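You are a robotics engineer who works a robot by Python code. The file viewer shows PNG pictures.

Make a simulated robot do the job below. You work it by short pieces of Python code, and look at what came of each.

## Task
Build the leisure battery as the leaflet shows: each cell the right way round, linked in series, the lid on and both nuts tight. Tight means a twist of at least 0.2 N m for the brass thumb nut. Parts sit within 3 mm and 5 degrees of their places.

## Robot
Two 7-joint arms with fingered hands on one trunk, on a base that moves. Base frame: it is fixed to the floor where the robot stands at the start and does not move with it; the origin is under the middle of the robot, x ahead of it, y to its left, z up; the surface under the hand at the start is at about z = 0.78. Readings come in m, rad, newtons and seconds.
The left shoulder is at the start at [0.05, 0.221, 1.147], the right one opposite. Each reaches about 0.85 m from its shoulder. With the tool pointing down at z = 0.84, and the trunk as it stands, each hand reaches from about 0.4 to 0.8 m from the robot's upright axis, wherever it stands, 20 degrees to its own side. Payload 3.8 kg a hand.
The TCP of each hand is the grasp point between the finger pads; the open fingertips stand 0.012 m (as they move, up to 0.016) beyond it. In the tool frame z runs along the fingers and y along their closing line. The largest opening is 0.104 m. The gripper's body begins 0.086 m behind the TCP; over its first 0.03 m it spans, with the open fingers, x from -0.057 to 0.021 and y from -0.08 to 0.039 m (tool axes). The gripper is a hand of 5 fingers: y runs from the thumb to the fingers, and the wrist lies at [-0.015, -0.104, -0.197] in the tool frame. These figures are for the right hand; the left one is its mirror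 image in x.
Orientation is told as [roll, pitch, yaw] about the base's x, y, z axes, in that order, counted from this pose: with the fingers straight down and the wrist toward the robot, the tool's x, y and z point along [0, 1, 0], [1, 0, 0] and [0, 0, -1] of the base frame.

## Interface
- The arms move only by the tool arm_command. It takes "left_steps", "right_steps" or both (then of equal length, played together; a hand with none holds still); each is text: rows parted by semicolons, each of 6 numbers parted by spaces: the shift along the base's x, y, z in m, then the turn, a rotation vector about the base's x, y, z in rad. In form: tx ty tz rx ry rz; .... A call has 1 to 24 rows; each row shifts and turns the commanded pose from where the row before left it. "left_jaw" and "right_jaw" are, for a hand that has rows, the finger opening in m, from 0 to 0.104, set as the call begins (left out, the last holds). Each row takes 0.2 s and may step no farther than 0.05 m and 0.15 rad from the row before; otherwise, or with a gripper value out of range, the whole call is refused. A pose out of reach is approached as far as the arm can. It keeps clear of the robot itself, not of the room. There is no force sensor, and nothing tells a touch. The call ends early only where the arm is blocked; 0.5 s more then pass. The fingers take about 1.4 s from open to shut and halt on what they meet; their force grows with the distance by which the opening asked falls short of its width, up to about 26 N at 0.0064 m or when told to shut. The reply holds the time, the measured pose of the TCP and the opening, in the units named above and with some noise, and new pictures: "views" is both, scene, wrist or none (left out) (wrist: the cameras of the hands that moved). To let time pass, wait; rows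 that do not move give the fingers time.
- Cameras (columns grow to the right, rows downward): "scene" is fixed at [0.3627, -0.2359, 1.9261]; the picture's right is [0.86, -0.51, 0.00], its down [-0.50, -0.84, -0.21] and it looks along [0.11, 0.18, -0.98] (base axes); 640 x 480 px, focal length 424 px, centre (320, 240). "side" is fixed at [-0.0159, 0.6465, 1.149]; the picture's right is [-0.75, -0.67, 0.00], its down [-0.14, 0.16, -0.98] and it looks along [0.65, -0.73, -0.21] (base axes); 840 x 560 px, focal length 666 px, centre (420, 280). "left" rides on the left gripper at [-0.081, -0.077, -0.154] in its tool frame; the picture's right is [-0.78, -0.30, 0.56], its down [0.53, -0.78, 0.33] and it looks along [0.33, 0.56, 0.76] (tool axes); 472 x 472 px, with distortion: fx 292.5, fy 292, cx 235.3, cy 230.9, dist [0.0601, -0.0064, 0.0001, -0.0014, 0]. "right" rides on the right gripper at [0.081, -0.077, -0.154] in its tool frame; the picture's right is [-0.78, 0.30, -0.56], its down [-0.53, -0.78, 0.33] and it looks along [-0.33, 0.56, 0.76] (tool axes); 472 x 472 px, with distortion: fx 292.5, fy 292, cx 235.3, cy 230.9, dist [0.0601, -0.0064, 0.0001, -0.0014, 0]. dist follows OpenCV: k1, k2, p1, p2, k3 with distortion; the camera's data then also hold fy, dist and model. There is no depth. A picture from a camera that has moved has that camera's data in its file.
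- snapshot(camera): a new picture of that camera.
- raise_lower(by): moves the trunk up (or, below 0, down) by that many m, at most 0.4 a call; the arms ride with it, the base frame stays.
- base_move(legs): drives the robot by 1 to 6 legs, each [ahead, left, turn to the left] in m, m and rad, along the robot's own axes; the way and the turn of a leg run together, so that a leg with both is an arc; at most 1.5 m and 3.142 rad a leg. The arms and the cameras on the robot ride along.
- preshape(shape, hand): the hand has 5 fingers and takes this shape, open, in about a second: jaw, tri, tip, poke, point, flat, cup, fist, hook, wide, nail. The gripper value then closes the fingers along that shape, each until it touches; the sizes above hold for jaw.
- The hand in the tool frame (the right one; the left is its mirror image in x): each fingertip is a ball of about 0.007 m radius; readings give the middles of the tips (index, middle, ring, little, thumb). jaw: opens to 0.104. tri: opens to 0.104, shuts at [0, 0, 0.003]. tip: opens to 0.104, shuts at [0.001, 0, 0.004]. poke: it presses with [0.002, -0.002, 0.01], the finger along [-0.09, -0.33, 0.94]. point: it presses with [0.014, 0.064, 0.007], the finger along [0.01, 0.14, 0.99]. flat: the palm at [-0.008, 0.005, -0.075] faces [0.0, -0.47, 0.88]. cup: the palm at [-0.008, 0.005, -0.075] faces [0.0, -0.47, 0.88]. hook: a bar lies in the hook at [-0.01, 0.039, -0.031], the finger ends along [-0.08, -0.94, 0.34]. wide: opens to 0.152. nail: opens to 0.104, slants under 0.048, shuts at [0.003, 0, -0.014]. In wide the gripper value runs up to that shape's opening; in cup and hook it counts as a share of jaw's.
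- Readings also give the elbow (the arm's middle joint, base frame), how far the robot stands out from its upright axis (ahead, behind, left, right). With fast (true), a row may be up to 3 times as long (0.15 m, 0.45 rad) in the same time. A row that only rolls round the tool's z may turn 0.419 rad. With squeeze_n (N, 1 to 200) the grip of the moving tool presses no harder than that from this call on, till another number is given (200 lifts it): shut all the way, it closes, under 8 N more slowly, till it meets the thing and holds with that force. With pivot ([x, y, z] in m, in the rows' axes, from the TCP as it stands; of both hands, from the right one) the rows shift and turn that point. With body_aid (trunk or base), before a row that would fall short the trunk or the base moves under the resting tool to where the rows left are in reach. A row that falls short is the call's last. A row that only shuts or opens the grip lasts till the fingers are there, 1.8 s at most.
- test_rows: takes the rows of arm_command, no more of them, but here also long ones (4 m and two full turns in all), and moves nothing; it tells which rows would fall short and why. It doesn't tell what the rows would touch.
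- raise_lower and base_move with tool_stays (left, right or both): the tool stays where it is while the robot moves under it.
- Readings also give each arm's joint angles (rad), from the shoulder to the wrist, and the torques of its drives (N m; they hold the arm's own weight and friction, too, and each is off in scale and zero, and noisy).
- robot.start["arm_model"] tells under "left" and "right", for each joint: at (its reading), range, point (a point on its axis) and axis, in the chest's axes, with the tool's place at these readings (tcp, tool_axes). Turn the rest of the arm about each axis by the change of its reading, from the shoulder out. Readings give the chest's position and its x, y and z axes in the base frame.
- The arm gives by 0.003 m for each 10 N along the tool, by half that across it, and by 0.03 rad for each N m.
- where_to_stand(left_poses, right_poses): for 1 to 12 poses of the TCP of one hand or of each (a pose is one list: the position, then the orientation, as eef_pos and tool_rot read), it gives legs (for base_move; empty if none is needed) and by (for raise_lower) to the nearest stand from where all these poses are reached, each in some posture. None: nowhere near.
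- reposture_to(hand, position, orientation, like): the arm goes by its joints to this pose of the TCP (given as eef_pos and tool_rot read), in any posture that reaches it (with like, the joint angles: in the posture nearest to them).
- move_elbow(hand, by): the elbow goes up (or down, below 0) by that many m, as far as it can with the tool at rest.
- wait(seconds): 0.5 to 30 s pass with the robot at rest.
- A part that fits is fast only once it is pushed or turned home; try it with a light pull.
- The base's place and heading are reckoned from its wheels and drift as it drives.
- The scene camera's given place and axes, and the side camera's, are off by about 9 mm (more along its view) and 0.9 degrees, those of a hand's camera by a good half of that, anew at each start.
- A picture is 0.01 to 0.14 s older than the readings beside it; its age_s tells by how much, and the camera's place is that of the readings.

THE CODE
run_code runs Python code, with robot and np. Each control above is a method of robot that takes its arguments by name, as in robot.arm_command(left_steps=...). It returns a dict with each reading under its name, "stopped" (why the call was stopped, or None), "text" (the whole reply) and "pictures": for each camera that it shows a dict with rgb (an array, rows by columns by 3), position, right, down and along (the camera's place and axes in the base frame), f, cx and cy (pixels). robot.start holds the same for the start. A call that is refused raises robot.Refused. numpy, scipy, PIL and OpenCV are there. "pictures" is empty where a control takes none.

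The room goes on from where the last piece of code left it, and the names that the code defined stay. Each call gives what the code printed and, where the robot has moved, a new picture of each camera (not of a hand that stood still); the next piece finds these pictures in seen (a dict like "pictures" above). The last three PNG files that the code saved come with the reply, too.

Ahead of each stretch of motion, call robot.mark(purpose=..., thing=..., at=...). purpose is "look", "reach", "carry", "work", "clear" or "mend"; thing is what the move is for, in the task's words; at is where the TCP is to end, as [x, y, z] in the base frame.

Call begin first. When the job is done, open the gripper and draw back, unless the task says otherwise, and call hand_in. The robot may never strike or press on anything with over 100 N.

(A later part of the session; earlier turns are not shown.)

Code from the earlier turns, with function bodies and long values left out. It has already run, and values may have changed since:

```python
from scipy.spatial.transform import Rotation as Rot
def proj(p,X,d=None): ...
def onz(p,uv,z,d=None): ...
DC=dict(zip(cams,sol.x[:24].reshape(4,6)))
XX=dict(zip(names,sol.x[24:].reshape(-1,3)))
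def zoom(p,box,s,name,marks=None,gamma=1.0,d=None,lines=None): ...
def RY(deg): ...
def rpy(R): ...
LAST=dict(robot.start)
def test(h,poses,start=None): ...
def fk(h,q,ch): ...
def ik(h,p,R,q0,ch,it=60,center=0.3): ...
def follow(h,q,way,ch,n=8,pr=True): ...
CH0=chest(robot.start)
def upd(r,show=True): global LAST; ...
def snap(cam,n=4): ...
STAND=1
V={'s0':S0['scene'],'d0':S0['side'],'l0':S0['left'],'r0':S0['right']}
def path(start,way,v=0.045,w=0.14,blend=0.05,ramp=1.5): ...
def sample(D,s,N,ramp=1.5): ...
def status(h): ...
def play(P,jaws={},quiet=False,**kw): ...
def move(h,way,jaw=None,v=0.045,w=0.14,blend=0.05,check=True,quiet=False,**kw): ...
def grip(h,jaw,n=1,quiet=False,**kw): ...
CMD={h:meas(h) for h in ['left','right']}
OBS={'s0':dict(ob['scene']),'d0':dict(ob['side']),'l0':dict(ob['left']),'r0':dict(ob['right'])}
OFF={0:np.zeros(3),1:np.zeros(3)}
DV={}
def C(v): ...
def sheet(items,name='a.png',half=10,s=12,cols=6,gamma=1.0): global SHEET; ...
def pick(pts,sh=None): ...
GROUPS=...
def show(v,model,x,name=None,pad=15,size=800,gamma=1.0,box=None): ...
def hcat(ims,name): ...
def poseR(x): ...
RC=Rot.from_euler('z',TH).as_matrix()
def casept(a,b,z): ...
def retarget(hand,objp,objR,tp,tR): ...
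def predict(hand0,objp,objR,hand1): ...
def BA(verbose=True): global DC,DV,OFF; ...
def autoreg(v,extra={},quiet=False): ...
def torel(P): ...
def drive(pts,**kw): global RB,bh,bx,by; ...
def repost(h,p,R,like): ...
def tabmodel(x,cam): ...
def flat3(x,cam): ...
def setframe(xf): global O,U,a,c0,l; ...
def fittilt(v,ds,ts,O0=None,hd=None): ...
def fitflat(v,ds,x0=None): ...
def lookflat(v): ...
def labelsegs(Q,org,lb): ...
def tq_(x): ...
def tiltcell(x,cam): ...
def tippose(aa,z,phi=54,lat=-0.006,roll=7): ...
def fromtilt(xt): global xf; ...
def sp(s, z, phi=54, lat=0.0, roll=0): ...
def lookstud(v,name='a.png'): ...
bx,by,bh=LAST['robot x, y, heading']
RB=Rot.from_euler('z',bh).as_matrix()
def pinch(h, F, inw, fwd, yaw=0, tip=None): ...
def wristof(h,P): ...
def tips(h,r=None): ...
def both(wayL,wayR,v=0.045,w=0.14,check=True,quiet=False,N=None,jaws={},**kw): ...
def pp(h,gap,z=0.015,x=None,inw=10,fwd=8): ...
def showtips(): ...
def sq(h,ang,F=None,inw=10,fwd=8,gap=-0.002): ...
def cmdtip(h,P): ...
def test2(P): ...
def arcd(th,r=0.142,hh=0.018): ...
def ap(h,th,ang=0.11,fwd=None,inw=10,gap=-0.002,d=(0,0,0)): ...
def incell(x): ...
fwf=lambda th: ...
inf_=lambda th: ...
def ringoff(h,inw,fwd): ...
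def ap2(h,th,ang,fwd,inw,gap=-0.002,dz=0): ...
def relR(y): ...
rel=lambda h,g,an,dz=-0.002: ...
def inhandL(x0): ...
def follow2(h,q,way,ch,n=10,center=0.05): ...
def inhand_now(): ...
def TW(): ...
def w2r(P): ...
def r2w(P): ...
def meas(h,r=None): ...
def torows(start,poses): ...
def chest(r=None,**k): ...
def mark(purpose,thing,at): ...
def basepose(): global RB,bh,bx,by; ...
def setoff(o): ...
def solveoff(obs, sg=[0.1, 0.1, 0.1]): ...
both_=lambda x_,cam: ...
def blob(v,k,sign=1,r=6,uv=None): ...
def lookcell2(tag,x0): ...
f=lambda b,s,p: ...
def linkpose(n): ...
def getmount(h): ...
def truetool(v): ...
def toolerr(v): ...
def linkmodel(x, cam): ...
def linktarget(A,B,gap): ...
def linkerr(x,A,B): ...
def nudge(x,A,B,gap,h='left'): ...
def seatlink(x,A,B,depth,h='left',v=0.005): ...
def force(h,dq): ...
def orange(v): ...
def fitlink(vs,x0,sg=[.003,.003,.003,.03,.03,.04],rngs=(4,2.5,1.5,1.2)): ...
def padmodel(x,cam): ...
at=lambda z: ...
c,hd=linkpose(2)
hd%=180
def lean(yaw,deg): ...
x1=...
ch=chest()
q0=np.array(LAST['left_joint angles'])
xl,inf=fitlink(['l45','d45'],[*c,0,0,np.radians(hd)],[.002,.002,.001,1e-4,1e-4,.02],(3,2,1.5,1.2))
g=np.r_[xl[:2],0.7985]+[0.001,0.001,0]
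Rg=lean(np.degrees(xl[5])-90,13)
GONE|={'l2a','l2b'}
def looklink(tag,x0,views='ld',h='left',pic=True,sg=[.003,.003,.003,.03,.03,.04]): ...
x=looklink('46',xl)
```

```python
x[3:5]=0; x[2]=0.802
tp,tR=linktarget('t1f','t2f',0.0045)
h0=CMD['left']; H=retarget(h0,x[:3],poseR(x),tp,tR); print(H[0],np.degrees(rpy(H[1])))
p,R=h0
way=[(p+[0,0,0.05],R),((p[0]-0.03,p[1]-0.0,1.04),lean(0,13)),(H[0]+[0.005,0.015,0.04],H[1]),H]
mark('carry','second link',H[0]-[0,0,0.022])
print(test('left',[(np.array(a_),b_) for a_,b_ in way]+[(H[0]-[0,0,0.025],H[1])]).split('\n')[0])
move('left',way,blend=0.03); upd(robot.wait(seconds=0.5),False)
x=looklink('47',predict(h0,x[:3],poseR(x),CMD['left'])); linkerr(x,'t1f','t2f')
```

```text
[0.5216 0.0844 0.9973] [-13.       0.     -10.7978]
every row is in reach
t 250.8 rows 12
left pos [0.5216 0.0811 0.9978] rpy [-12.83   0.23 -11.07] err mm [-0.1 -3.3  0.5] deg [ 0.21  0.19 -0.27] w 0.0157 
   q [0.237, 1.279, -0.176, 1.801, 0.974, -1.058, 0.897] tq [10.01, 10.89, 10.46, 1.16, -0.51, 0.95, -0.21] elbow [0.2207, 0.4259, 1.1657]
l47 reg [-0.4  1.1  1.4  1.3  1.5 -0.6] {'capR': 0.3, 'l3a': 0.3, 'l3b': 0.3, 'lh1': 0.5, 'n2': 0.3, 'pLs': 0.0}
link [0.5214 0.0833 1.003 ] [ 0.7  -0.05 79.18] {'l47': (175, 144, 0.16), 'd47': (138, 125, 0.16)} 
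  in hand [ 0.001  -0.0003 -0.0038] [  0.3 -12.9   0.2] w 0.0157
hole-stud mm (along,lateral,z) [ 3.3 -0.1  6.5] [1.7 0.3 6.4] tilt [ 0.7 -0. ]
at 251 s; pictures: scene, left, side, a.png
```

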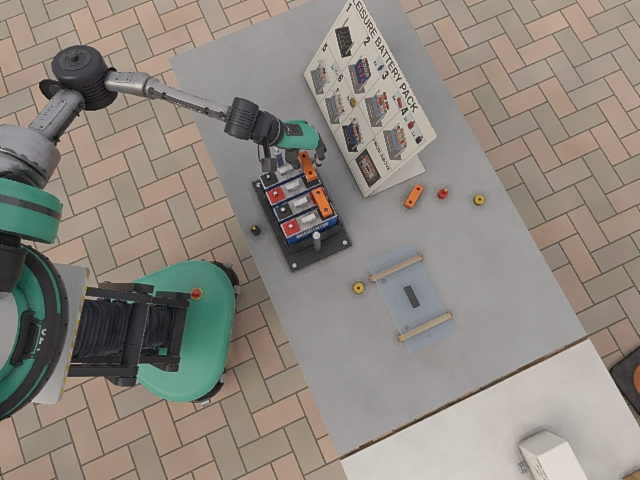

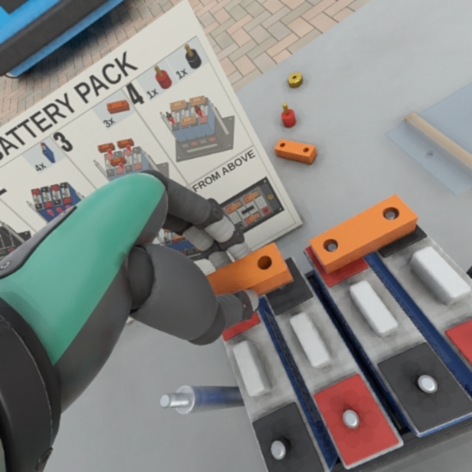

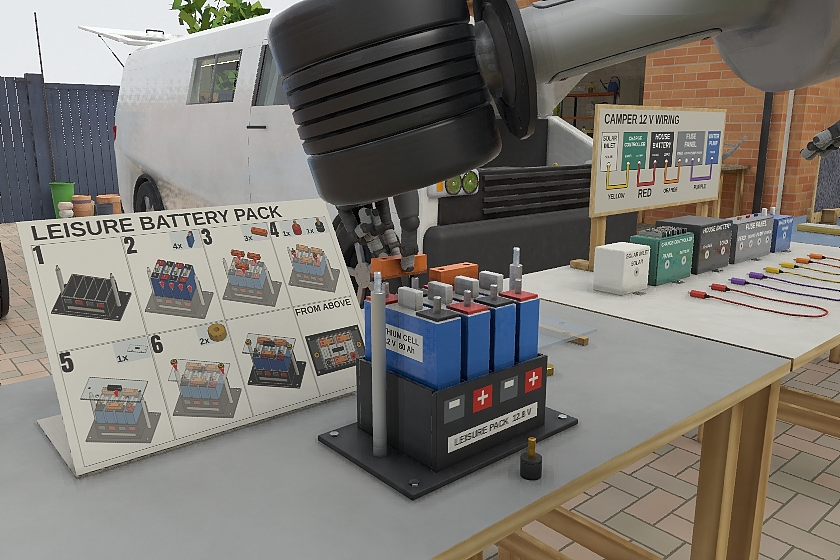

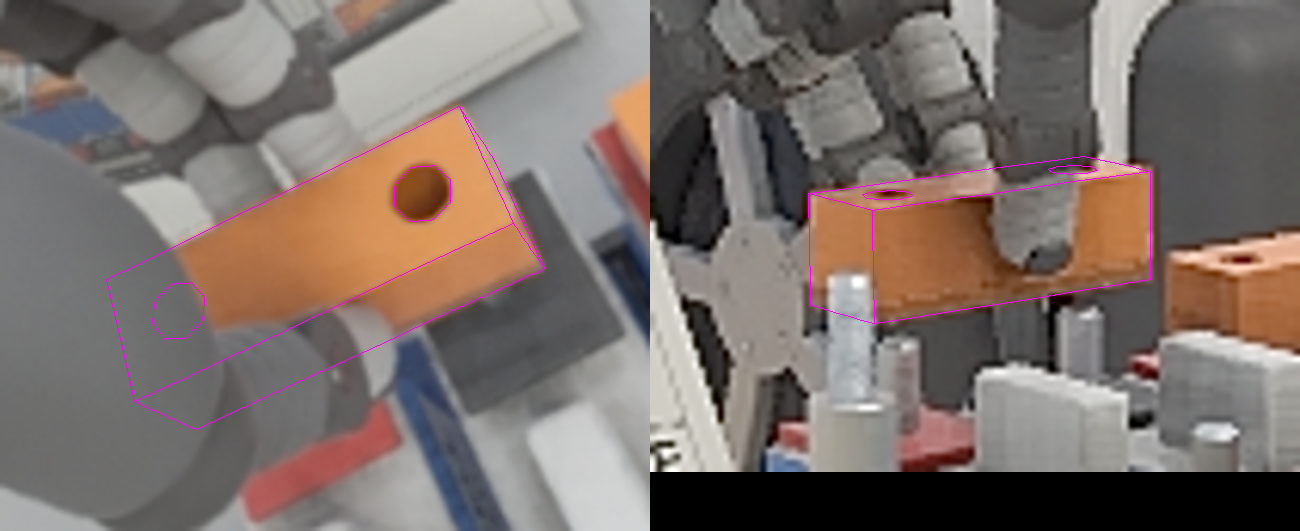

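```python
x=nudge(x,'t1f','t2f',0.003)
x=looklink('48',x,pic=False); er=np.array(linkerr(x,'t1f','t2f'))
if np.abs(er[:,:2]).max()<2.0:
    mark('work','second link',CMD['left'][0]-[0,0,0.022]); tq0=np.array(LAST['left_joint torques']); x[3:5]=0
    x=seatlink(x,'t1f','t2f',0.021); status('left'); print('force',force('left',np.array(LAST['left_joint torques'])-tq0))
    x=looklink('49',np.r_[linktarget('t1f','t2f',-0.017)[0],0,0,np.radians(81.3)],sg=[.002,.002,.002,1e-4,1e-4,.01]); linkerr(x,'t1f','t2f')
```

```text
l48 reg [-0.1 -0.2  2.3 -1.9 -0.7  0.4] {'capR': 0.1, 'l3a': 0.1, 'l3b': 0.3, 'lh1': 0.5, 'n2': 0.3}
link [0.5177 0.085  0.9987] [-0.1  -0.35 81.44] {'l48': (178, 150, 0.15), 'd48': (127, 116, 0.23)} 
  in hand [ 0.0008 -0.0005 -0.0041] [  0.6 -13.2   0.4] w 0.0156
hole-stud mm (along,lateral,z) [-1.2  1.3  2.3] [-1.   1.6  2. ] tilt [-0.1 -0.3]
left pos [0.5199 0.083  0.9747] rpy [-12.83  -1.03  -9.07] err mm [ 0.1 -0.3  4.5] deg [ 0.16 -0.36 -0.14] w 0.0157 
   q [0.176, 1.262, -0.183, 1.812, 0.878, -1.007, 0.977] tq [7.91, 9.54, 7.42, 0.3, -0.42, 0.33, -0.31] elbow [0.216, 0.4285, 1.1628]
force [-0.1 -0.  -4.7]
l49 reg [ 0.4  0.2  1.3 -0.2 -1.3  2. ] {'capR': 0.4, 'l3a': 0.3, 'l3b': 0.4, 'lh1': 0.2, 'n2': 0.3}
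link [0.5182 0.0837 0.9795] [-0.   -0.   81.57] {'l49': (155, 139, 0.25), 'd49': (96, 69, 0.28)} 
  in hand [ 0.0008 -0.0005 -0.0045] [  0.9 -12.9   0.5] w 0.0157
hole-stud mm (along,lateral,z) [ -0.6  -0.1 -17. ] [ -0.4   0.3 -17.1] tilt [-0. -0.]
at 253 s; pictures: scene, left, side, a.png
```

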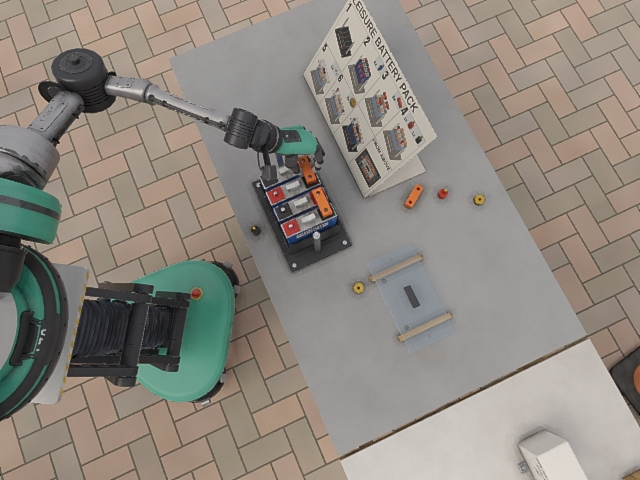

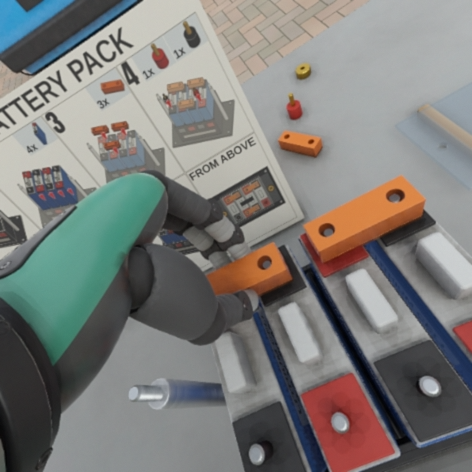

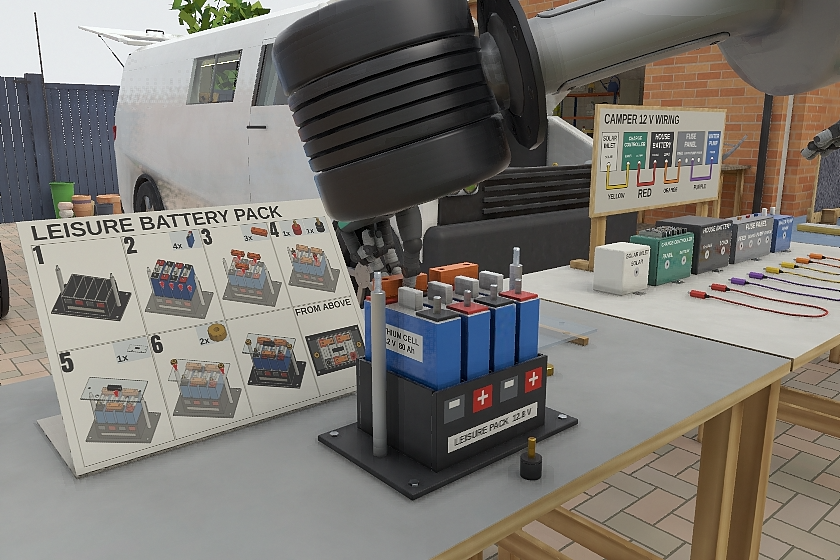

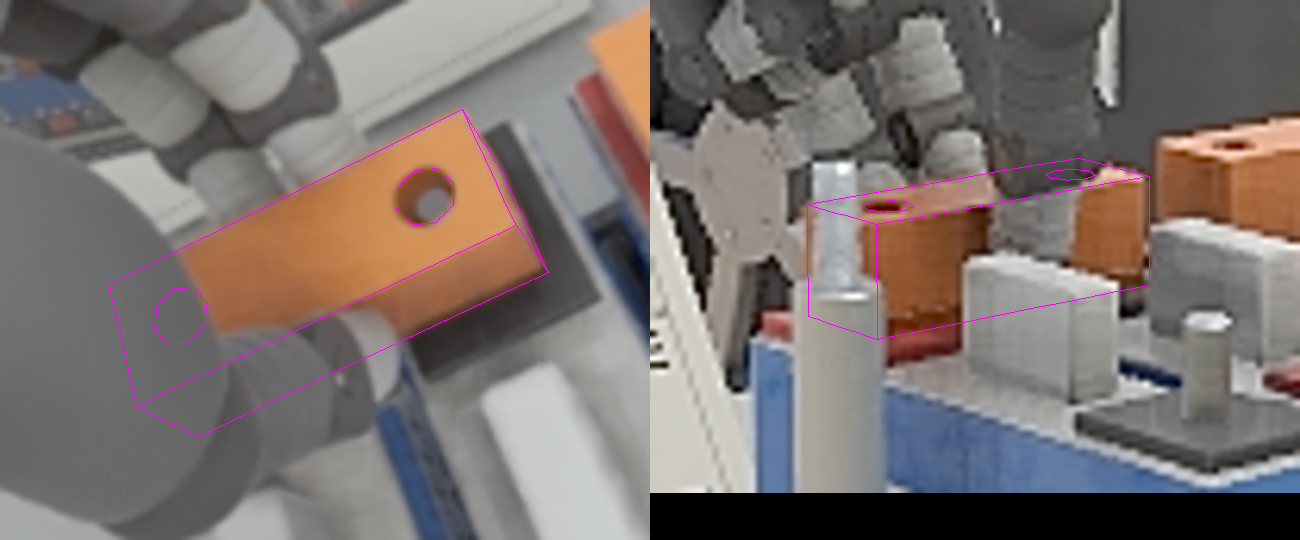

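```python
p,R=CMD['left']
mark('clear','second link',np.r_[p[:2],1.08])
play({'left':[(p+[0,0,0.003],R)]*3},{'left':0.038},quiet=True)
move('left',[(p+[0,0,0.03],R),((p[0]-0.04,p[1]+0.02,1.09),lean(-15,6))],v=0.035,blend=0.02)
V['s50']=snap('scene',4); V['l50']=snap('left',3); V['d50']=snap('side',3); autoreg('l50')
x2,inf=fitlink(['l50','d50'],np.r_[linktarget('t1f','t2f',-0.017)[0],0,0,np.radians(81.3)],[.002,.002,.002,1e-4,1e-4,.02],(2,1.5,1.2)); print(x2,inf['n']); linkerr(x2,'t1f','t2f')
zoom(V['s50'],(0,220,260,440),5,'a.png',gamma=0.6); print(basepose())
```

```text
t 256.0 rows 6
left pos [0.4821 0.1018 1.0895] rpy [ -5.79   0.   -15.03] err mm [ 2.3 -1.5 -0.5] deg [ 0.21 -0.06 -0.03] w 0.0381 
   q [-0.016, 1.419, 0.253, 1.993, 1.107, -1.288, 0.843] tq [8.54, 10.09, 9.71, -0.26, -0.71, 0.63, -0.27] elbow [0.2153, 0.4463, 1.2108]
l50 reg [-0.3  0.1  0.8  0.8 -1.  -0.7] {'capB': 0.0, 'capR': 0.3, 'l3a': 0.3, 'l3b': 0.3, 'lh1': 0.5, 'n2': 0.2}
[ 0.5192  0.0836  0.9793 -0.      0.      1.4207] {'l50': (193, 161, 0.19), 'd50': (117, 109, 0.15)}
hole-stud mm (along,lateral,z) [  0.5  -0.1 -17.3] [  0.6   0.3 -17.3] tilt [-0.  0.]
(np.float64(-0.1491305418417009), np.float64(0.05688067445385458), np.float64(-38.34479172616288))
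at 256 s; pictures: scene, left, side, a.png
```

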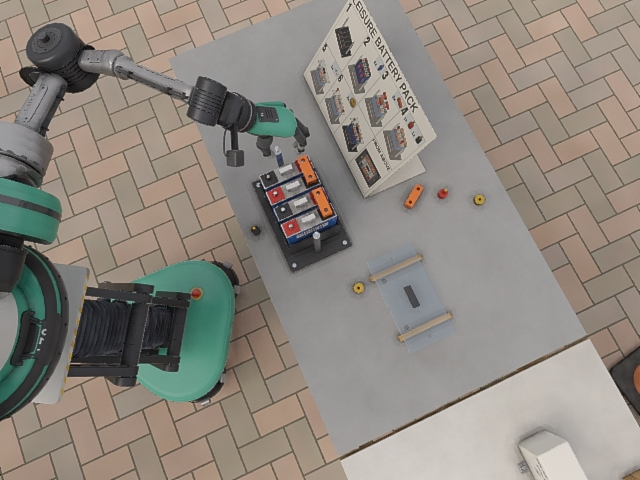

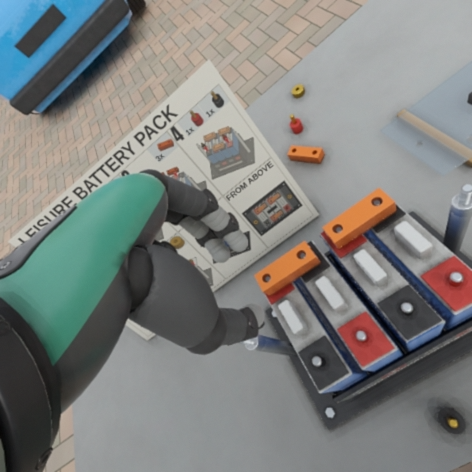

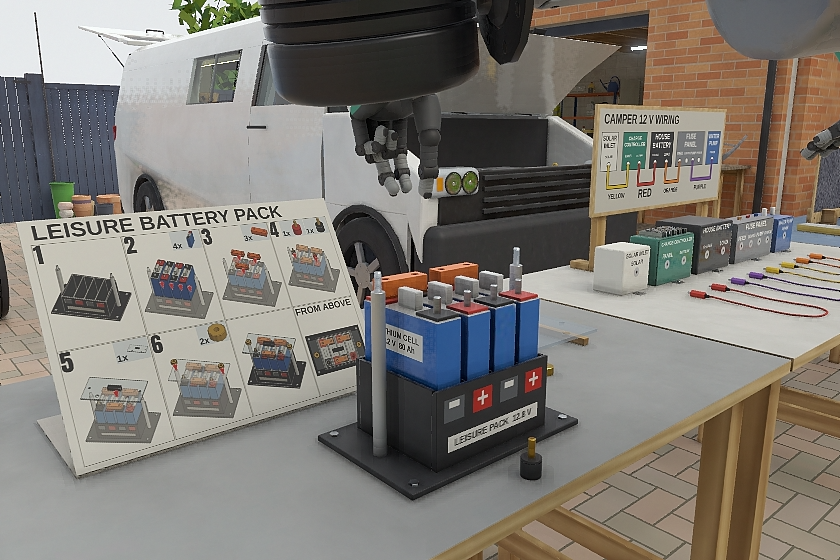

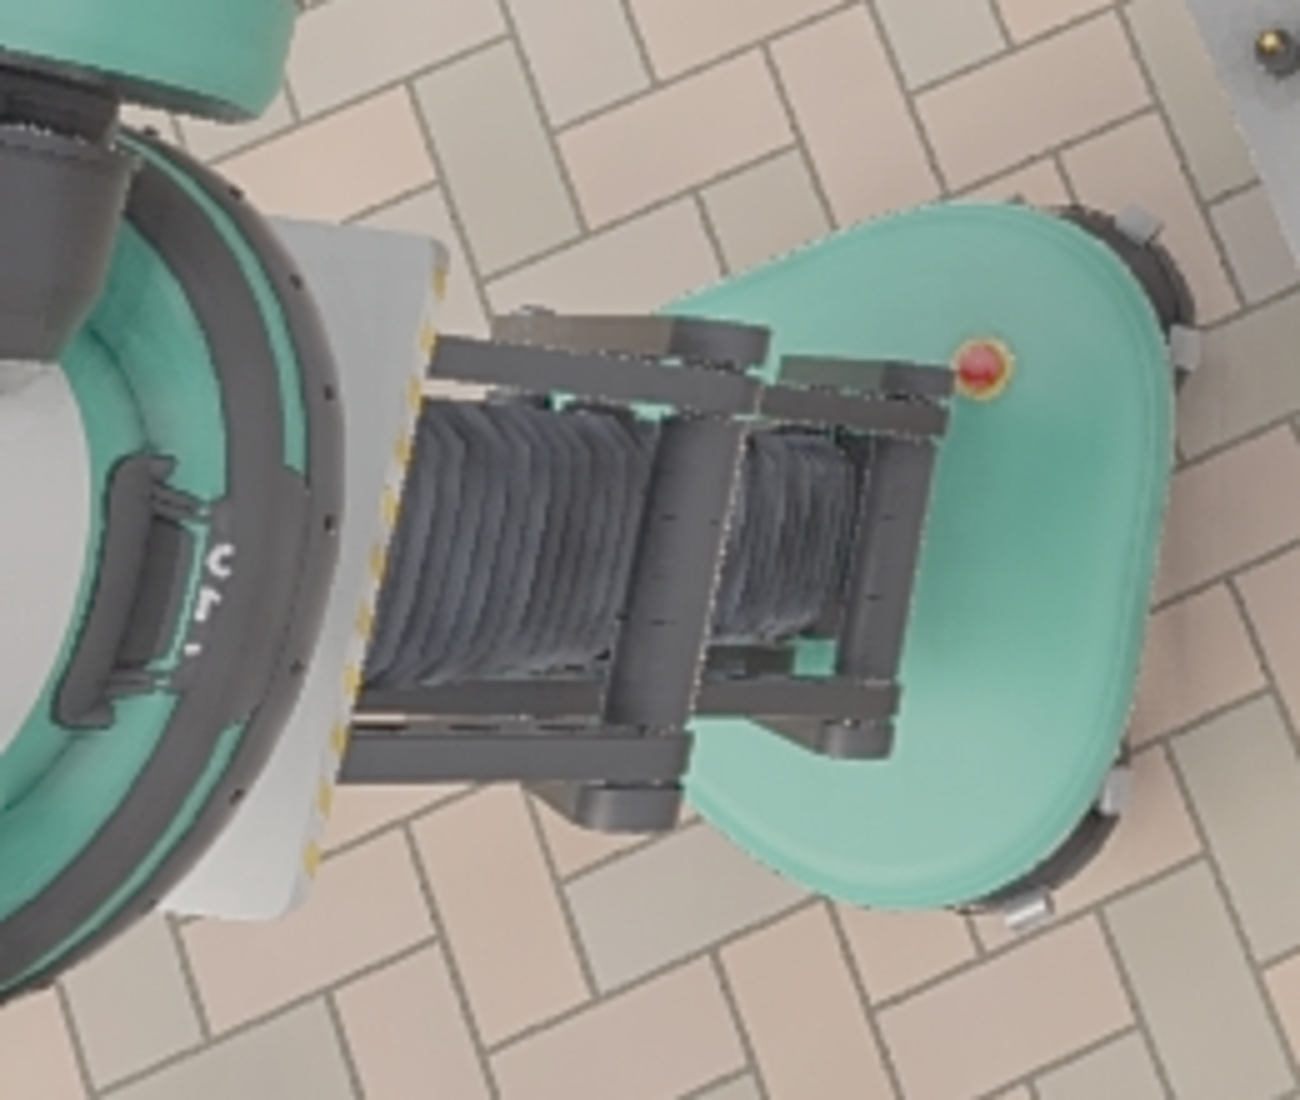

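```python
from scipy.optimize import brentq
for nm,A,B in [('plate',(445,245),(300,910)),('upper',(768,330),(680,828)),('lower',(952,370),(890,755))]:
    A=f((0,220),5,A);B=f((0,220),5,B); g_=lambda z:(torel(onz(C('s50'),A,z))+torel(onz(C('s50'),B,z)))[1]
    z=brentq(g_,0.0,1.5); print(nm,torel(onz(C('s50'),A,z)).round(3),torel(onz(C('s50'),B,z)).round(3))
for uv in [(170,60),(255,280),(335,455)]: print('edge',onz(C('s50'),uv,0.78).round(3))
chw=chest(); CHH=(torel(chw[0]),RB.T@chw[1]); print(CHH)
def chestat(X,Y,H,dz):
    # dz: 0 = now, -0.1 = the start's height
    t=-dz/0.1; p=CHH[0]*(1-t)+(CH0[0]-[0.0024,0.0039,0])*t; p[1]=0; a0=np.arctan2(CHH[1][0,2],CHH[1][2,2]); a1=np.arctan2(CH0[1][0,2],CH0[1][2,2])
    Q=Rot.from_euler('z',np.radians(H)).as_matrix(); return Q@p+[X,Y,0],Q@Rot.from_euler('y',a0*(1-t)+a1*t).as_matrix()
def yawrange(h,pos,ch,q0,y0,step=10):
    q,e,m,pts=ik(h,np.array(pos),RY(y0),q0,ch); 
    if e>1e-3: return 'none %.3f'%e
    out=[]
    for s in(-1,1):
        qq=q.copy(); y=y0
        while abs(y-y0)<200:
            q2,e,m,pts=ik(h,np.array(pos),RY(y+s*step),qq,ch,20,center=0.2)
            if e>1e-3 or m<0.04 or np.abs(q2-qq).max()>0.7: break
            qq=q2; y+=s*step
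        out.append(y)
    return out
qN=[0.9,0.8,-0.5,1.7,1.0,-1.4,0.6]
for X,Y,H,dz in [(0.05,-0.12,40,-0.05),(0.05,-0.15,50,0.0),(0.03,-0.15,50,-0.1),(0.09,-0.08,30,0.0),(0.08,-0.05,30,-0.07)]:
    ch=chestat(X,Y,H,dz); print((X,Y,H,dz),'shoulder R',fk('right',qN,ch)[2][1].round(3))
    for h,nm,pos,y0 in [('right','n2',(0.911,-0.181,0.792),5),('right','capR',(0.833,-0.114,0.80),10),('right','l3',(0.761,-0.078,0.797),27),('right','l3place',(0.4236,0.051,1.0),83),('right','t4n',(0.416,-0.014,1.0),50),('right','lid',(0.597,-0.303,0.812),-7),('right','lidplace',(0.469,0.046,1.05),0),('right','pL',(0.4825,0.157,1.0),60),('right','pR',(0.455,-0.066,1.0),40),('right','n1',(0.494,-0.211,0.792),10),('left','pR',(0.455,-0.066,1.0),-10),('left','pL',(0.4825,0.157,1.0),10),('left','capB',(0.338,0.068,0.80),0)]:
        print('   ',h,nm,yawrange(h,pos,ch,qN,y0),end=';')
    print()
```

```text
plate [0.054 0.142 0.989] [ 0.056 -0.142  0.989]
upper [0.121 0.129 0.783] [ 0.125 -0.129  0.783]
lower [0.117 0.129 0.45 ] [ 0.121 -0.129  0.45 ]
edge [0.379 0.664 0.78 ]
edge [ 0.267 -0.046  0.78 ]
edge [ 0.219 -0.532  0.78 ]
(array([-0.0156,  0.0031,  1.2513]), array([[ 0.9988, -0.0001,  0.0485],
       [ 0.0001,  1.    ,  0.    ],
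       [-0.0485, -0.    ,  0.9988]]))
(0.05, -0.12, 40, -0.05) shoulder R [ 0.22  -0.266  1.198]
    right n2 none 0.006;    right capR [-50, 60];    right l3 [-73, 97];    right l3place [-57, 273];    right t4n none 0.064;    right lid [-107, 193];    right lidplace [-70, 200];    right pL [-80, 200];    right pR none 0.093;    right n1 [-60, 210];    left pR [-120, 50];    left pL [-110, 120];    left capB [-200, 100];
(0.05, -0.15, 50, 0.0) shoulder R [ 0.235 -0.274  1.25 ]
    right n2 none 0.020;    right capR [-50, 60];    right l3 [-73, 97];    right l3place [-37, 283];    right t4n none 0.062;    right lid [-97, 193];    right lidplace [-60, 200];    right pL [-70, 220];    right pR none 0.100;    right n1 [-60, 80];    left pR [-90, 40];    left pL [-70, 90];    left capB [-180, 110];
(0.03, -0.15, 50, -0.1) shoulder R [ 0.23  -0.255  1.147]
    right n2 [-35, 25];    right capR [-70, 80];    right l3 [-93, 117];    right l3place [63, 253];    right t4n none 0.079;    right lid [-97, 193];    right lidplace [-70, 200];    right pL [-80, 200];    right pR none 0.109;    right n1 none 0.050;    left pR [-80, 30];    left pL [-70, 90];    left capB [-200, 70];
(0.09, -0.08, 30, 0.0) shoulder R [ 0.221 -0.259  1.25 ]
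    right n2 none 0.035;    right capR [-40, 50];    right l3 [-73, 87];    right l3place [-47, 283];    right t4n none 0.066;    right lid [-117, 193];    right lidplace [-60, 200];    right pL [-70, 220];    right pR none 0.087;    right n1 [-60, 120];    left pR [-160, 60];    left pL [-170, 130];    left capB [-200, 110];
(0.08, -0.05, 30, -0.07) shoulder R [ 0.226 -0.221  1.178]
    right n2 [-25, 15];    right capR [-70, 70];    right l3 [-93, 107];    right l3place [83, 283];    right t4n none 0.138;    right lid [-107, 193];    right lidplace [-70, 200];    right pL [-80, 220];    right pR none 0.165;    right n1 [10, 10];    left pR [-150, 40];    left pL [-150, 130];    left capB [-200, 80];
at 256 s; pictures: none, as the robot has not moved
```

```python
def yawset(h,pos,ch,lo=-120,hi=250,step=15):
    out=''
    for y in range(lo,hi,step):
        best=-1
        for q0 in(qN,[0.3,1.4,-0.5,2.0,1.3,-1.2,0.5]):
            q0=np.array(q0); q0[6]=np.clip(0.6+(-1 if h=='right' else 1)*np.radians(y-ych(ch)),-2.8,2.8)
            q,e,m,pts=ik(h,np.array(pos),RY(y),q0,ch,45)
            if e<1e-3 and q[5]<-0.2: best=max(best,m)
            if best>0.25: break
        out+='#' if best>0.25 else '+' if best>0.08 else '.'
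    return out
ych=lambda ch:np.degrees(np.arctan2(ch[1][1,0],ch[1][0,0]))
print(' '*22+''.join(str(abs(y)//10%10) if y%30==0 else ' ' for y in range(-120,250,15)),'(yaw -120..240)')
for sy,H,dz in [(-0.34,45,-0.08),(-0.38,60,-0.08),(-0.30,35,-0.07)]:
    sx=0.911-np.sqrt(0.685**2-(sy+0.181)**2); c0_=chestat(0,0,H,dz); so=fk('right',qN,c0_)[2][1]; X,Y=sx-so[0],sy-so[1]
    ch=chestat(X,Y,H,dz); ex=0.30+0.135*Y; print((round(X,3),round(Y,3),H,dz),'edge clearance %.3f'%((ex-X)*0.99-(0.155*np.cos(np.radians(H+7))+0.13*np.sin(np.radians(H+7)))),'leg',(Rot.from_euler('z',np.radians(H)).as_matrix().T@[0.30-X,-0.49-Y,0]).round(2))
    for h,nm,pos in [('right','n2',(0.911,-0.181,0.792)),('right','l3place',(0.4236,0.051,1.0)),('right','t4n',(0.416,-0.014,1.0)),('right','lidplace',(0.469,0.046,1.04)),('right','pL',(0.4825,0.157,1.0)),('right','pR',(0.455,-0.066,1.0)),('right','n1',(0.494,-0.211,0.792)),('right','capB',(0.338,0.068,0.80)),('left','pR',(0.455,-0.066,1.0)),('left','n1',(0.494,-0.211,0.792))]:
        print('%-21s'%(h+' '+nm),yawset(h,pos,ch))
```

```text
2 9 6 3 0 3 6 9 2 5 8 1 4 (yaw -120..240)
(np.float64(0.058), np.float64(-0.215), 45, -0.08) edge clearance 0.013 leg [-0.02 -0.37  0.  ]
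right n2              .......####..............
right l3place         ....++################++.
right t4n             .....+###++..+++######+++
right lidplace        ....++###############++..
right pL              .....++#############+....
right pR              .....+#++.....++######+++
right n1              ......+.....++###########
right capB            ......+++++##############
left pR               +###########++...........
left n1               ....+++++................
(np.float64(0.042), np.float64(-0.307), 60, -0.08) edge clearance 0.034 leg [-0.03 -0.31  0.  ]
right n2              .......####..............
right l3place         ....+++##############++..
right t4n             .....+++##+++++#######+++
right lidplace        ....++++############++...
right pL              ......++###########+.....
right pR              .....++++++..++######+++.
right n1              ......++....+++##########
right capB            ......++++##############+
left pR               ....+######++............
left n1               .........................
(np.float64(0.076), np.float64(-0.143), 35, -0.07) edge clearance 0.001 leg [-0.02 -0.41  0.  ]
right n2              .......###+..............
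right l3place         ....++####++++########+++
right t4n             .....++++......++######++
right lidplace        ....+######+#########++..
right pL              ....++##############++...
right pR              .....++........+######+++
right n1              ......+.....++###########
right capB            .......+++###############
left pR               ############++...........
left n1               ...++++++................
at 256 s; pictures: none, as the robot has not moved
```

```python
print(' '*22+''.join(str(abs(y)//10%10) if y%30==0 else ' ' for y in range(-120,250,15)),'(yaw -120..240)')
for X,Y,H,dz in [(0.035,-0.24,50,-0.1),(0.035,-0.24,50,-0.04)]:
    ch=chestat(X,Y,H,dz); print((X,Y,H,dz),fk('right',qN,ch)[2][1].round(3),fk('left',qN,ch)[2][1].round(3))
    for h,nm,pos in [('right','n2',(0.911,-0.181,0.792)),('right','capR',(0.833,-0.114,0.80)),('right','l3place',(0.4236,0.051,1.02)),('right','t4n',(0.416,-0.014,1.02)),('right','lid',(0.597,-0.303,0.812)),('right','lidplace',(0.469,0.046,1.04)),('right','pL',(0.4825,0.157,1.0)),('left','capB',(0.338,0.068,0.80)),('left','t1n',(0.433,0.117,1.0)),('left','pR',(0.455,-0.066,1.0)),('left','n1',(0.494,-0.211,0.792))]:
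        print('%-21s'%(h+' '+nm),yawset(h,pos,ch))
```

```text
2 9 6 3 0 3 6 9 2 5 8 1 4 (yaw -120..240)
(0.035, -0.24, 50, -0.1) [ 0.235 -0.345  1.147] [-0.103 -0.061  1.147]
right n2              .......####..............
right capR            .....#########...........
right l3place         ....++###############++..
right t4n             .....+###++++++######+++.
right lid             ..++##+++++##########+++.
right lidplace        ...++++#############++...
right pL              .....++#############.....
left capB             #############++++........
left t1n              ..+############++........
left pR               ..+########++............
left n1               .........................
(0.035, -0.24, 50, -0.04) [ 0.226 -0.356  1.209] [-0.113 -0.072  1.209]
right n2              .........................
right capR            ......######+............
right l3place         ....+#################++.
right t4n             .....+###++++++#######+++
right lid             ..++########.##########+.
right lidplace        ....++###############++..
right pL              .....++#############.....
left capB             ##############++++.......
left t1n              ...############++........
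left pR               ..+########++............
left n1               .........................
at 256 s; pictures: none, as the robot has not moved
```

```python
def drivew(pts,**kw):
    Q,t=TW(); o=OFF[STAND][2]; L=[(*(Q.T@(np.array([X,Y,0])-t))[:2],H-np.degrees(o)) for X,Y,H in pts]
    r=drive(L,**kw); print('base',np.round(basepose(),4),r['stopped']); return r
mark('reach','third link',(0.761,-0.078,0.797))
upd(robot.preshape(shape='tri',hand='right'))
drivew([(-0.075,-0.085,32),(0.035,-0.24,50)])
for h in CMD: status(h)
V['r51']=snap('right',3); V['l51']=snap('left',3); V['s51']=snap('scene',3); V['d51']=snap('side',2)
ks=[k for k in XX if k not in GONE and k[0]!='k']
zoom(V['r51'],(0,0,472,472),2,'a.png',marks=proj(C('r51'),np.array([XX[k] for k in ks])))
zoom(V['l51'],(0,0,472,472),2,'b.png',marks=proj(C('l51'),np.array([XX[k] for k in ks])))
```

```text
t 256.9 stopped: None
t 262.2 stopped: None
[0.0643, -0.2249, 0.93] [0.646, 0.393, 0.577, 0.503]
base [ 0.0389 -0.2391 51.495 ] None
left pos [-0.0013  0.3892  1.0918] rpy [-5.84  0.06 74.87] err mm [0. 0. 0.] deg [0. 0. 0.] w 0.0381 
   q [-0.014, 1.419, 0.253, 1.995, 1.108, -1.288, 0.845] tq [8.86, 10.83, 9.4, -0.39, -0.73, 0.75, -0.18] elbow [-0.3145, 0.1212, 1.2128]
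right pos [0.589  0.0507 1.09  ] rpy [-0.11  0.   66.56] err mm [0. 0. 0.] deg [0. 0. 0.] w 0.0939 
   q [0.967, 0.815, -0.576, 1.703, 0.97, -1.447, 0.264] tq [15.68, 5.82, 8.29, 3.59, 0.05, 0.7, 0.13] elbow [0.5283, -0.3104, 1.1409]
at 263 s; pictures: scene, right, left, side, a.png, b.png
```

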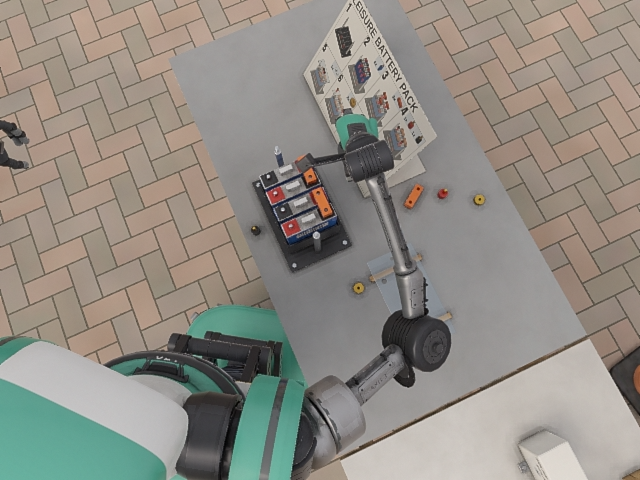

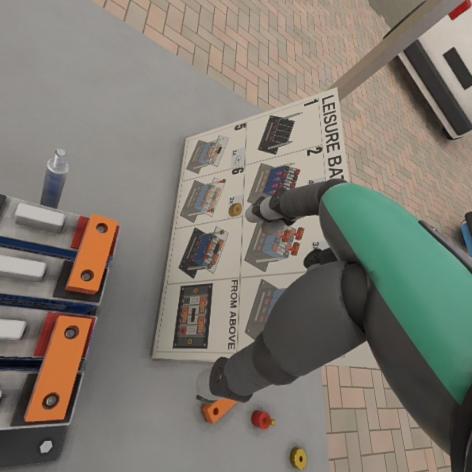

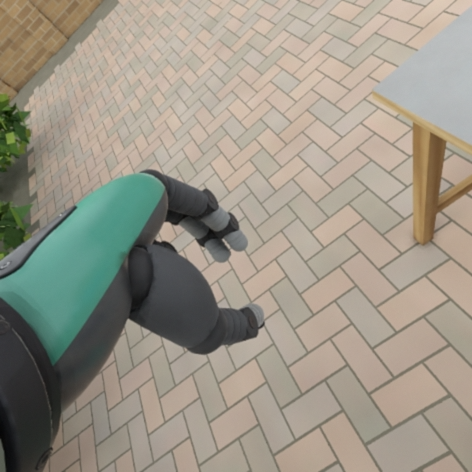

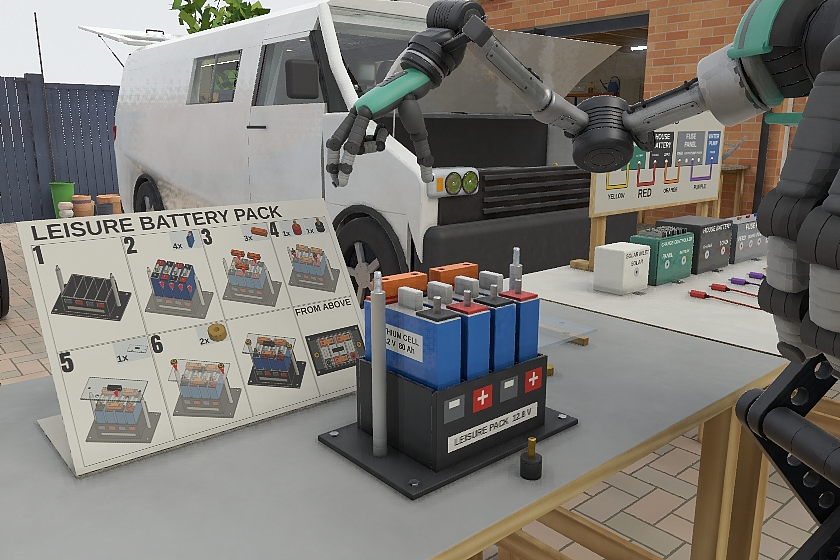

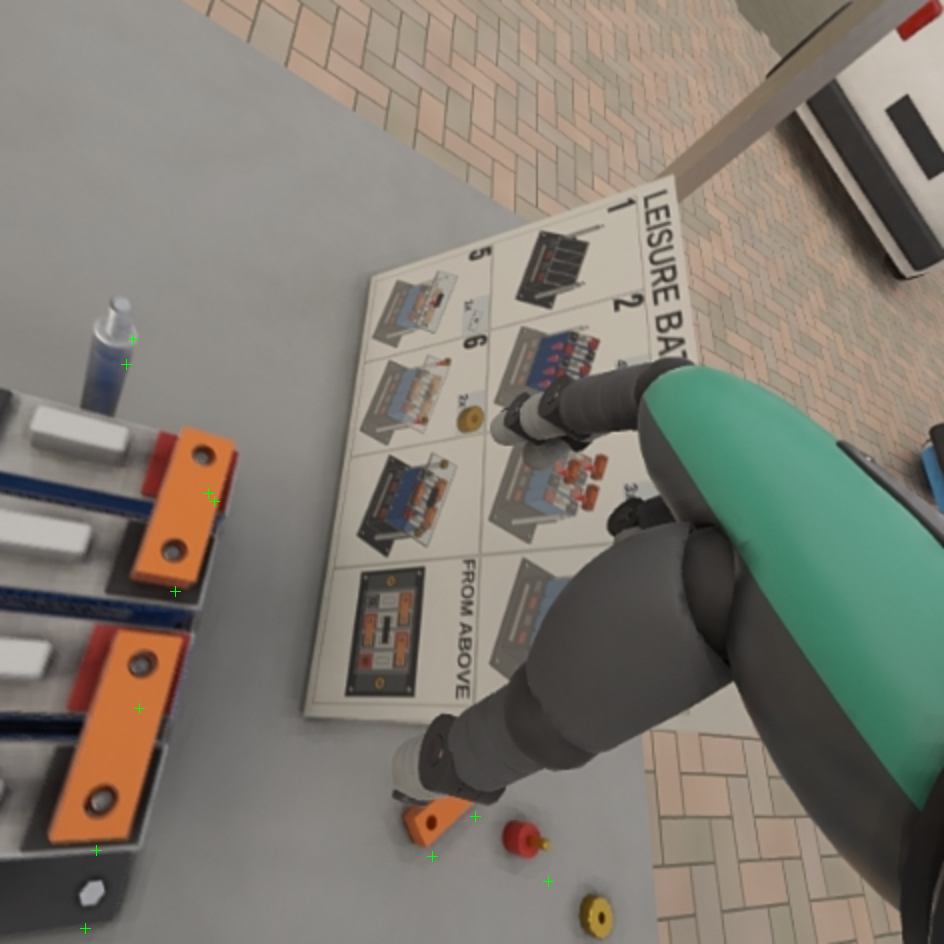

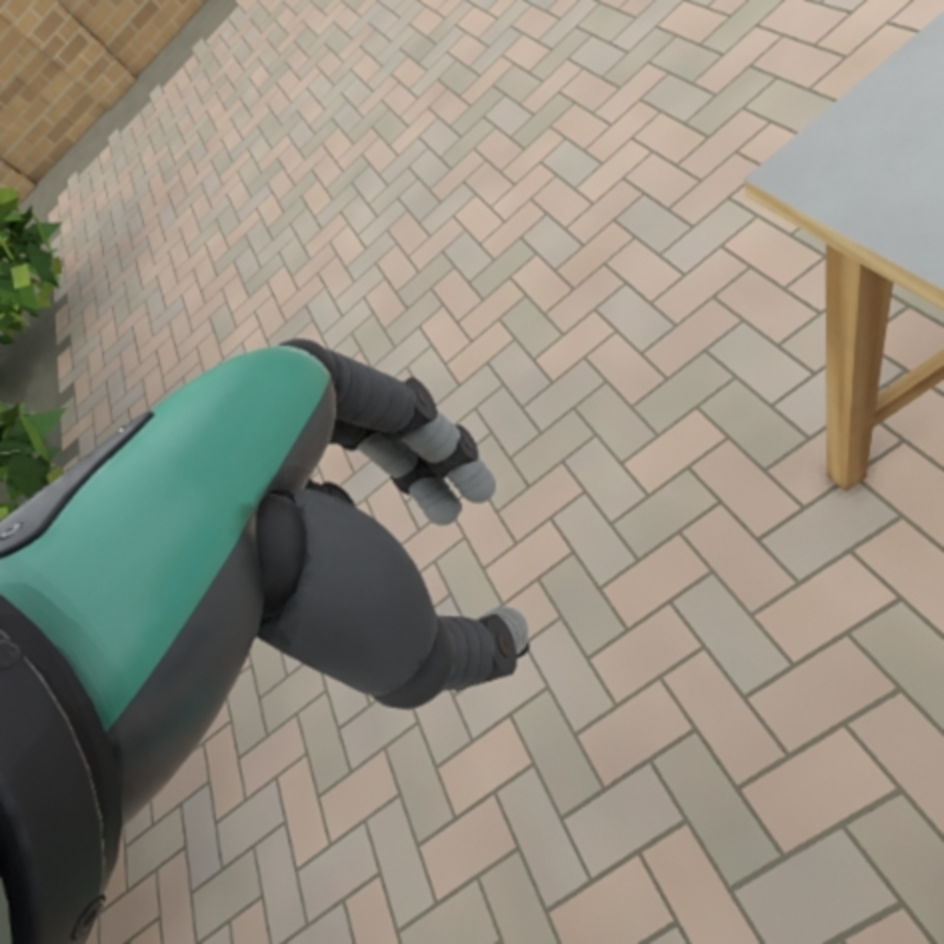

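```python
for xx,(A,B) in((x1,('h3','h4')),(x2,('h1','h2'))):
    XX[A]=xx[:3]+poseR(xx)@[0.022,0,0]; XX[B]=xx[:3]+poseR(xx)@[-0.022,0,0]
GONE|={'t1f','t2f','t3f','t4f','kFL','kFR','kNL','kNR'}
o50=autoreg('l50'); OBS['l50']={k:tuple(v) for k,v in o50.items()}; o44=autoreg('l44'); OBS['l44']={k:tuple(v) for k,v in o44.items()}
man={k:np.array(v)/2 for k,v in dict(pLt=(121,304),pLs=(115,330),h1=(203,455),h2=(174,550),h3=(142,663),h4=(102,800),bD=(92,892),l3b=(431,822),capR=(547,844),n2=(601,918)).items()}
solveoff({'r51':man})
sheet([('r51',k) for k in man]+[('l50',k) for k in['h1','h2','h3','h4','t1n','t2n','t3n','t4n','pRt','pRs','bB']]+[('d50',k) for k in['h2','h3','h4']],half=12,s=10,cols=6)
```

```text
l50 reg [-0.8  0.3  0.8  0.2 -1.4  0. ] {'bB': 1.0, 'capB': 0.2, 'capR': 0.2, 'l3a': 0.4, 'l3b': 0.4, 'lh1': 0.3, 'n2': 0.3}
l44 reg [-0.3  1.  -0.5  0.7 -0.7  0.3] {'bD': 0.2, 'capR': 0.6, 'l3a': 0.2, 'l3b': 0.5, 'lh1': 0.0, 'n2': 0.3, 'pRt': 0.0, 'pLt': 0.2, 'pLs': 0.5, 't2n': 0.6, 't3n': 0.3, 't4n': 0.2}
OFF [-0.0165 -0.014  -0.0573] base [ 0.0348 -0.2423 50.0032]
r51 [ 0.  -0.  -0.4 -0.1 -0.8 -0. ] {'pLt': [-0.0, -0.3], 'pLs': [-0.1, 0.4], 'h1': [0.2, 0.2], 'h2': [0.1, 0.1], 'h3': [0.2, -0.1], 'h4': [-0.7, -0.1], 'bD': [0.2, 0.0], 'l3b': [0.5, 0.0], 'capR': [-0.5, 0.1], 'n2': [-0.0, -0.1]}
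at 263 s; pictures: a.png
```

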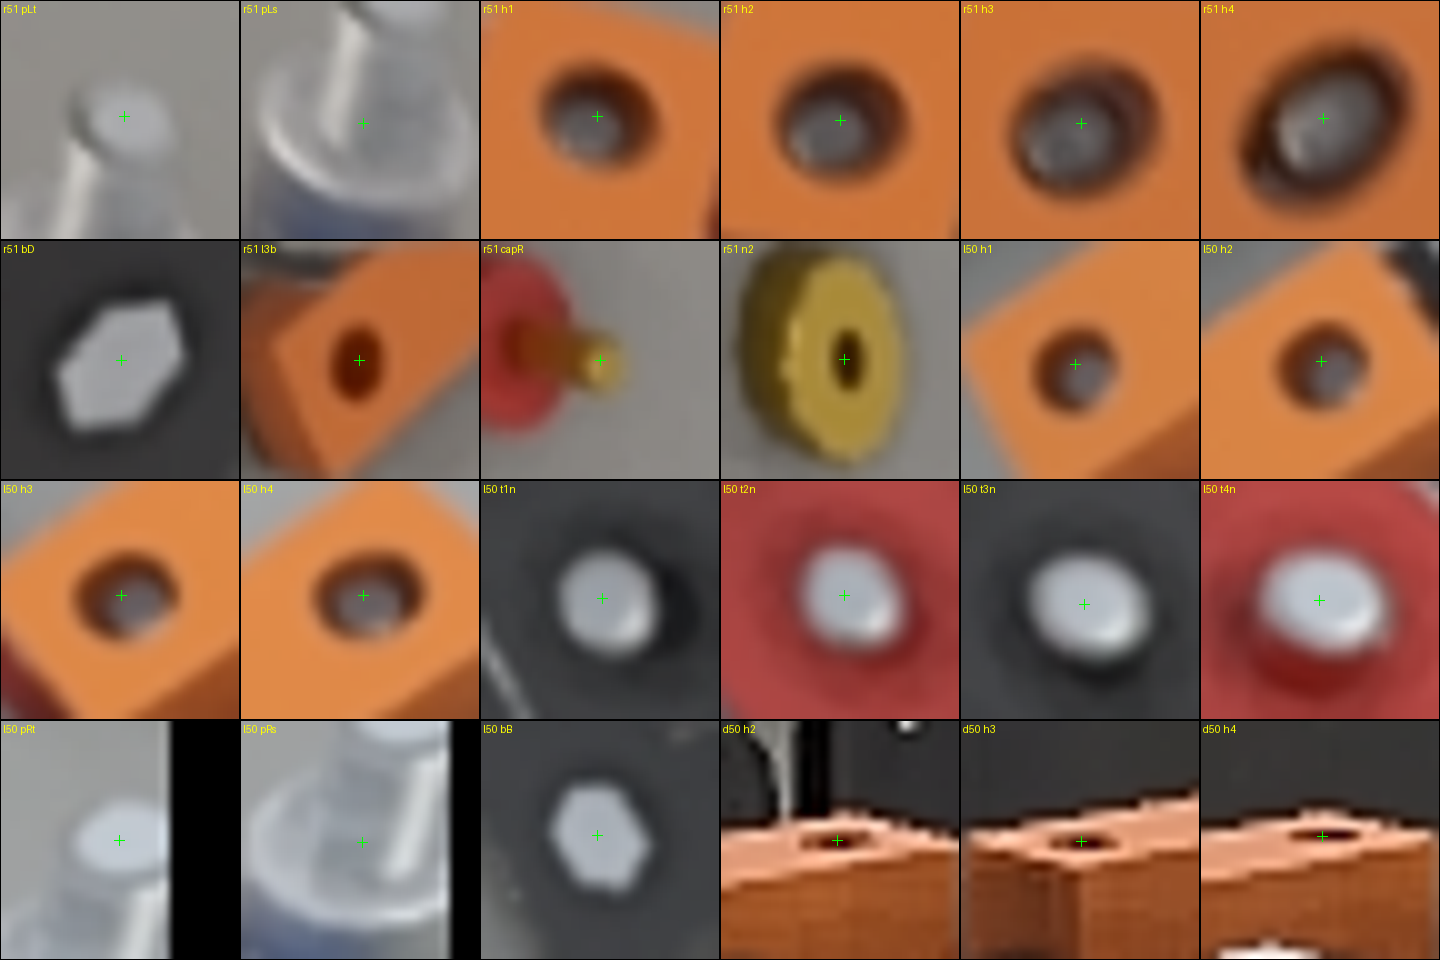

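```python
pick([(128,120),(365,123),(599,117),(842,123),(1084,127),(1325,126),(120,366),(356,365),(603,362),(848,358),(1075,370),(1323,366),(126,596),(368,597),(607,602),(851,597),(1090,605),(1324,600),(126,838),(600,837),(836,840),(1081,841),(1323,835)])
GROUPS.append(['h1','h2','h3','h4'])
BA(False); print(OFF[STAND],DC['right'],DC['left'],basepose()); toolerr('r51')
for k in ['t1n','t2n','t3n','t4n','pLt','pRt','capR','capB','n2','n1','l3a','l3b']: print(k,XX[k],(RC.T@(XX[k]-casept(0,0,0))).round(4))
c,hd=linkpose(3); print(c,hd)
ch=chest(); g=np.r_[c[:2],0.7985]
way=[((0.66,-0.12,1.07),45),((0.735,-0.135,0.96),hd)]
q,_=follow('right',LAST['right_joint angles'],way,ch)
ch2=chestat(bx,by,np.degrees(bh),-0.1)
q,_=follow('right',ik('right',np.array((0.735,-0.135,0.86)),RY(hd),q,ch2)[0],[((c[0],c[1],0.85),hd),(g,hd),((c[0],c[1]-0.01,0.86),hd),((0.66,-0.14,1.0),45),((0.45,0.03,1.05),83),((0.4236,0.051,0.975),83)],ch2)
for k in ['c2b']: pass
print([onz(C('s51'),uv,0.78).round(3) for uv in[(424,171),(365,197)]])
```

```text
[-0.0163 -0.0133 -0.058 ] [-0.0054 -0.0023 -0.0052 -0.0012  0.0028 -0.0062] [-0.0016  0.0029 -0.0119 -0.0018 -0.0075 -0.0017] (np.float64(0.034805355016308354), np.float64(-0.24155143961404582), np.float64(49.96123415775256))
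r51 true-cmd mm [-1.1  2.3  0.7] deg [ 0.1  -0.04 -0.11]
t1n [0.433  0.1166 0.9747] [-0.0445  0.0652  0.9747]
t2n [0.4262 0.0727 0.9748] [-0.0458  0.0208  0.9748]
t3n [0.4212 0.0292 0.9747] [-0.0455 -0.0229  0.9747]
t4n [ 0.4164 -0.0141  0.9746] [-0.0449 -0.0665  0.9746]
pLt [0.4826 0.157  1.0016] [-0.0002  0.1115  1.0016]
pRt [ 0.4551 -0.066   1.0016] [-0.0001 -0.1133  1.0016]
capR [ 0.8313 -0.1137  0.8233] [ 0.379  -0.1145  0.8233]
capB [0.3378 0.0678 0.8235] [-0.133   0.0052  0.8235]
n2 [ 0.9094 -0.1813  0.7933] [ 0.4648 -0.172   0.7933]
n1 [ 0.4936 -0.2117  0.7934] [ 0.0558 -0.2532  0.7934]
l3a [ 0.7793 -0.0681  0.8025] [ 0.3218 -0.0756  0.8025]
l3b [ 0.74   -0.0884  0.8025] [ 0.2853 -0.1006  0.8025]
[ 0.7596 -0.0783  0.8025] 27.301091213186268
[ 0.66 -0.12  1.07] 45 [ 0.65  1.41 -0.48  1.9   1.17 -1.17  0.54] margin 0.58 err 0.000 elbow [ 0.48 -0.51  1.21]
[ 0.735 -0.135  0.96 ] 27.301091213186268 [ 0.6   1.24 -0.6   1.63  0.86 -1.06  0.75] margin 0.63 err 0.000 elbow [ 0.48 -0.48  1.17]
[ 0.76  -0.078  0.85 ] 27.301091213186268 [ 0.81  1.07 -0.64  1.5   0.78 -1.11  0.7 ] margin 0.82 err 0.000 elbow [ 0.5  -0.42  1.04]
[ 0.76  -0.078  0.798] 27.301091213186268 [ 0.76  1.03 -0.69  1.43  0.73 -1.    0.73] margin 0.91 err 0.000 elbow [ 0.49 -0.41  1.03]
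[ 0.76  -0.088  0.86 ] 27.301091213186268 [ 0.82  1.12 -0.66  1.53  0.82 -1.11  0.71] margin 0.90 err 0.000 elbow [ 0.5  -0.43  1.05]
[ 0.66 -0.14  1.  ] 45 [ 0.77  1.68 -0.53  2.    1.38 -1.06  0.54] margin 0.51 err 0.000 elbow [ 0.47 -0.53  1.18]
[0.45 0.03 1.05] 83 [ 1.27  0.94 -0.75  2.1   1.29 -1.5   0.41] margin 0.37 err 0.000 elbow [ 0.52 -0.35  1.09]
[0.424 0.051 0.975] 83 [ 1.28  0.96 -1.02  2.15  1.15 -1.29  0.52] margin 0.37 err 0.000 elbow [ 0.52 -0.36  1.08]
[array([ 0.831, -0.03 ,  0.78 ]), array([ 0.647, -0.006,  0.78 ])]
at 263 s; pictures: none, as the robot has not moved
```

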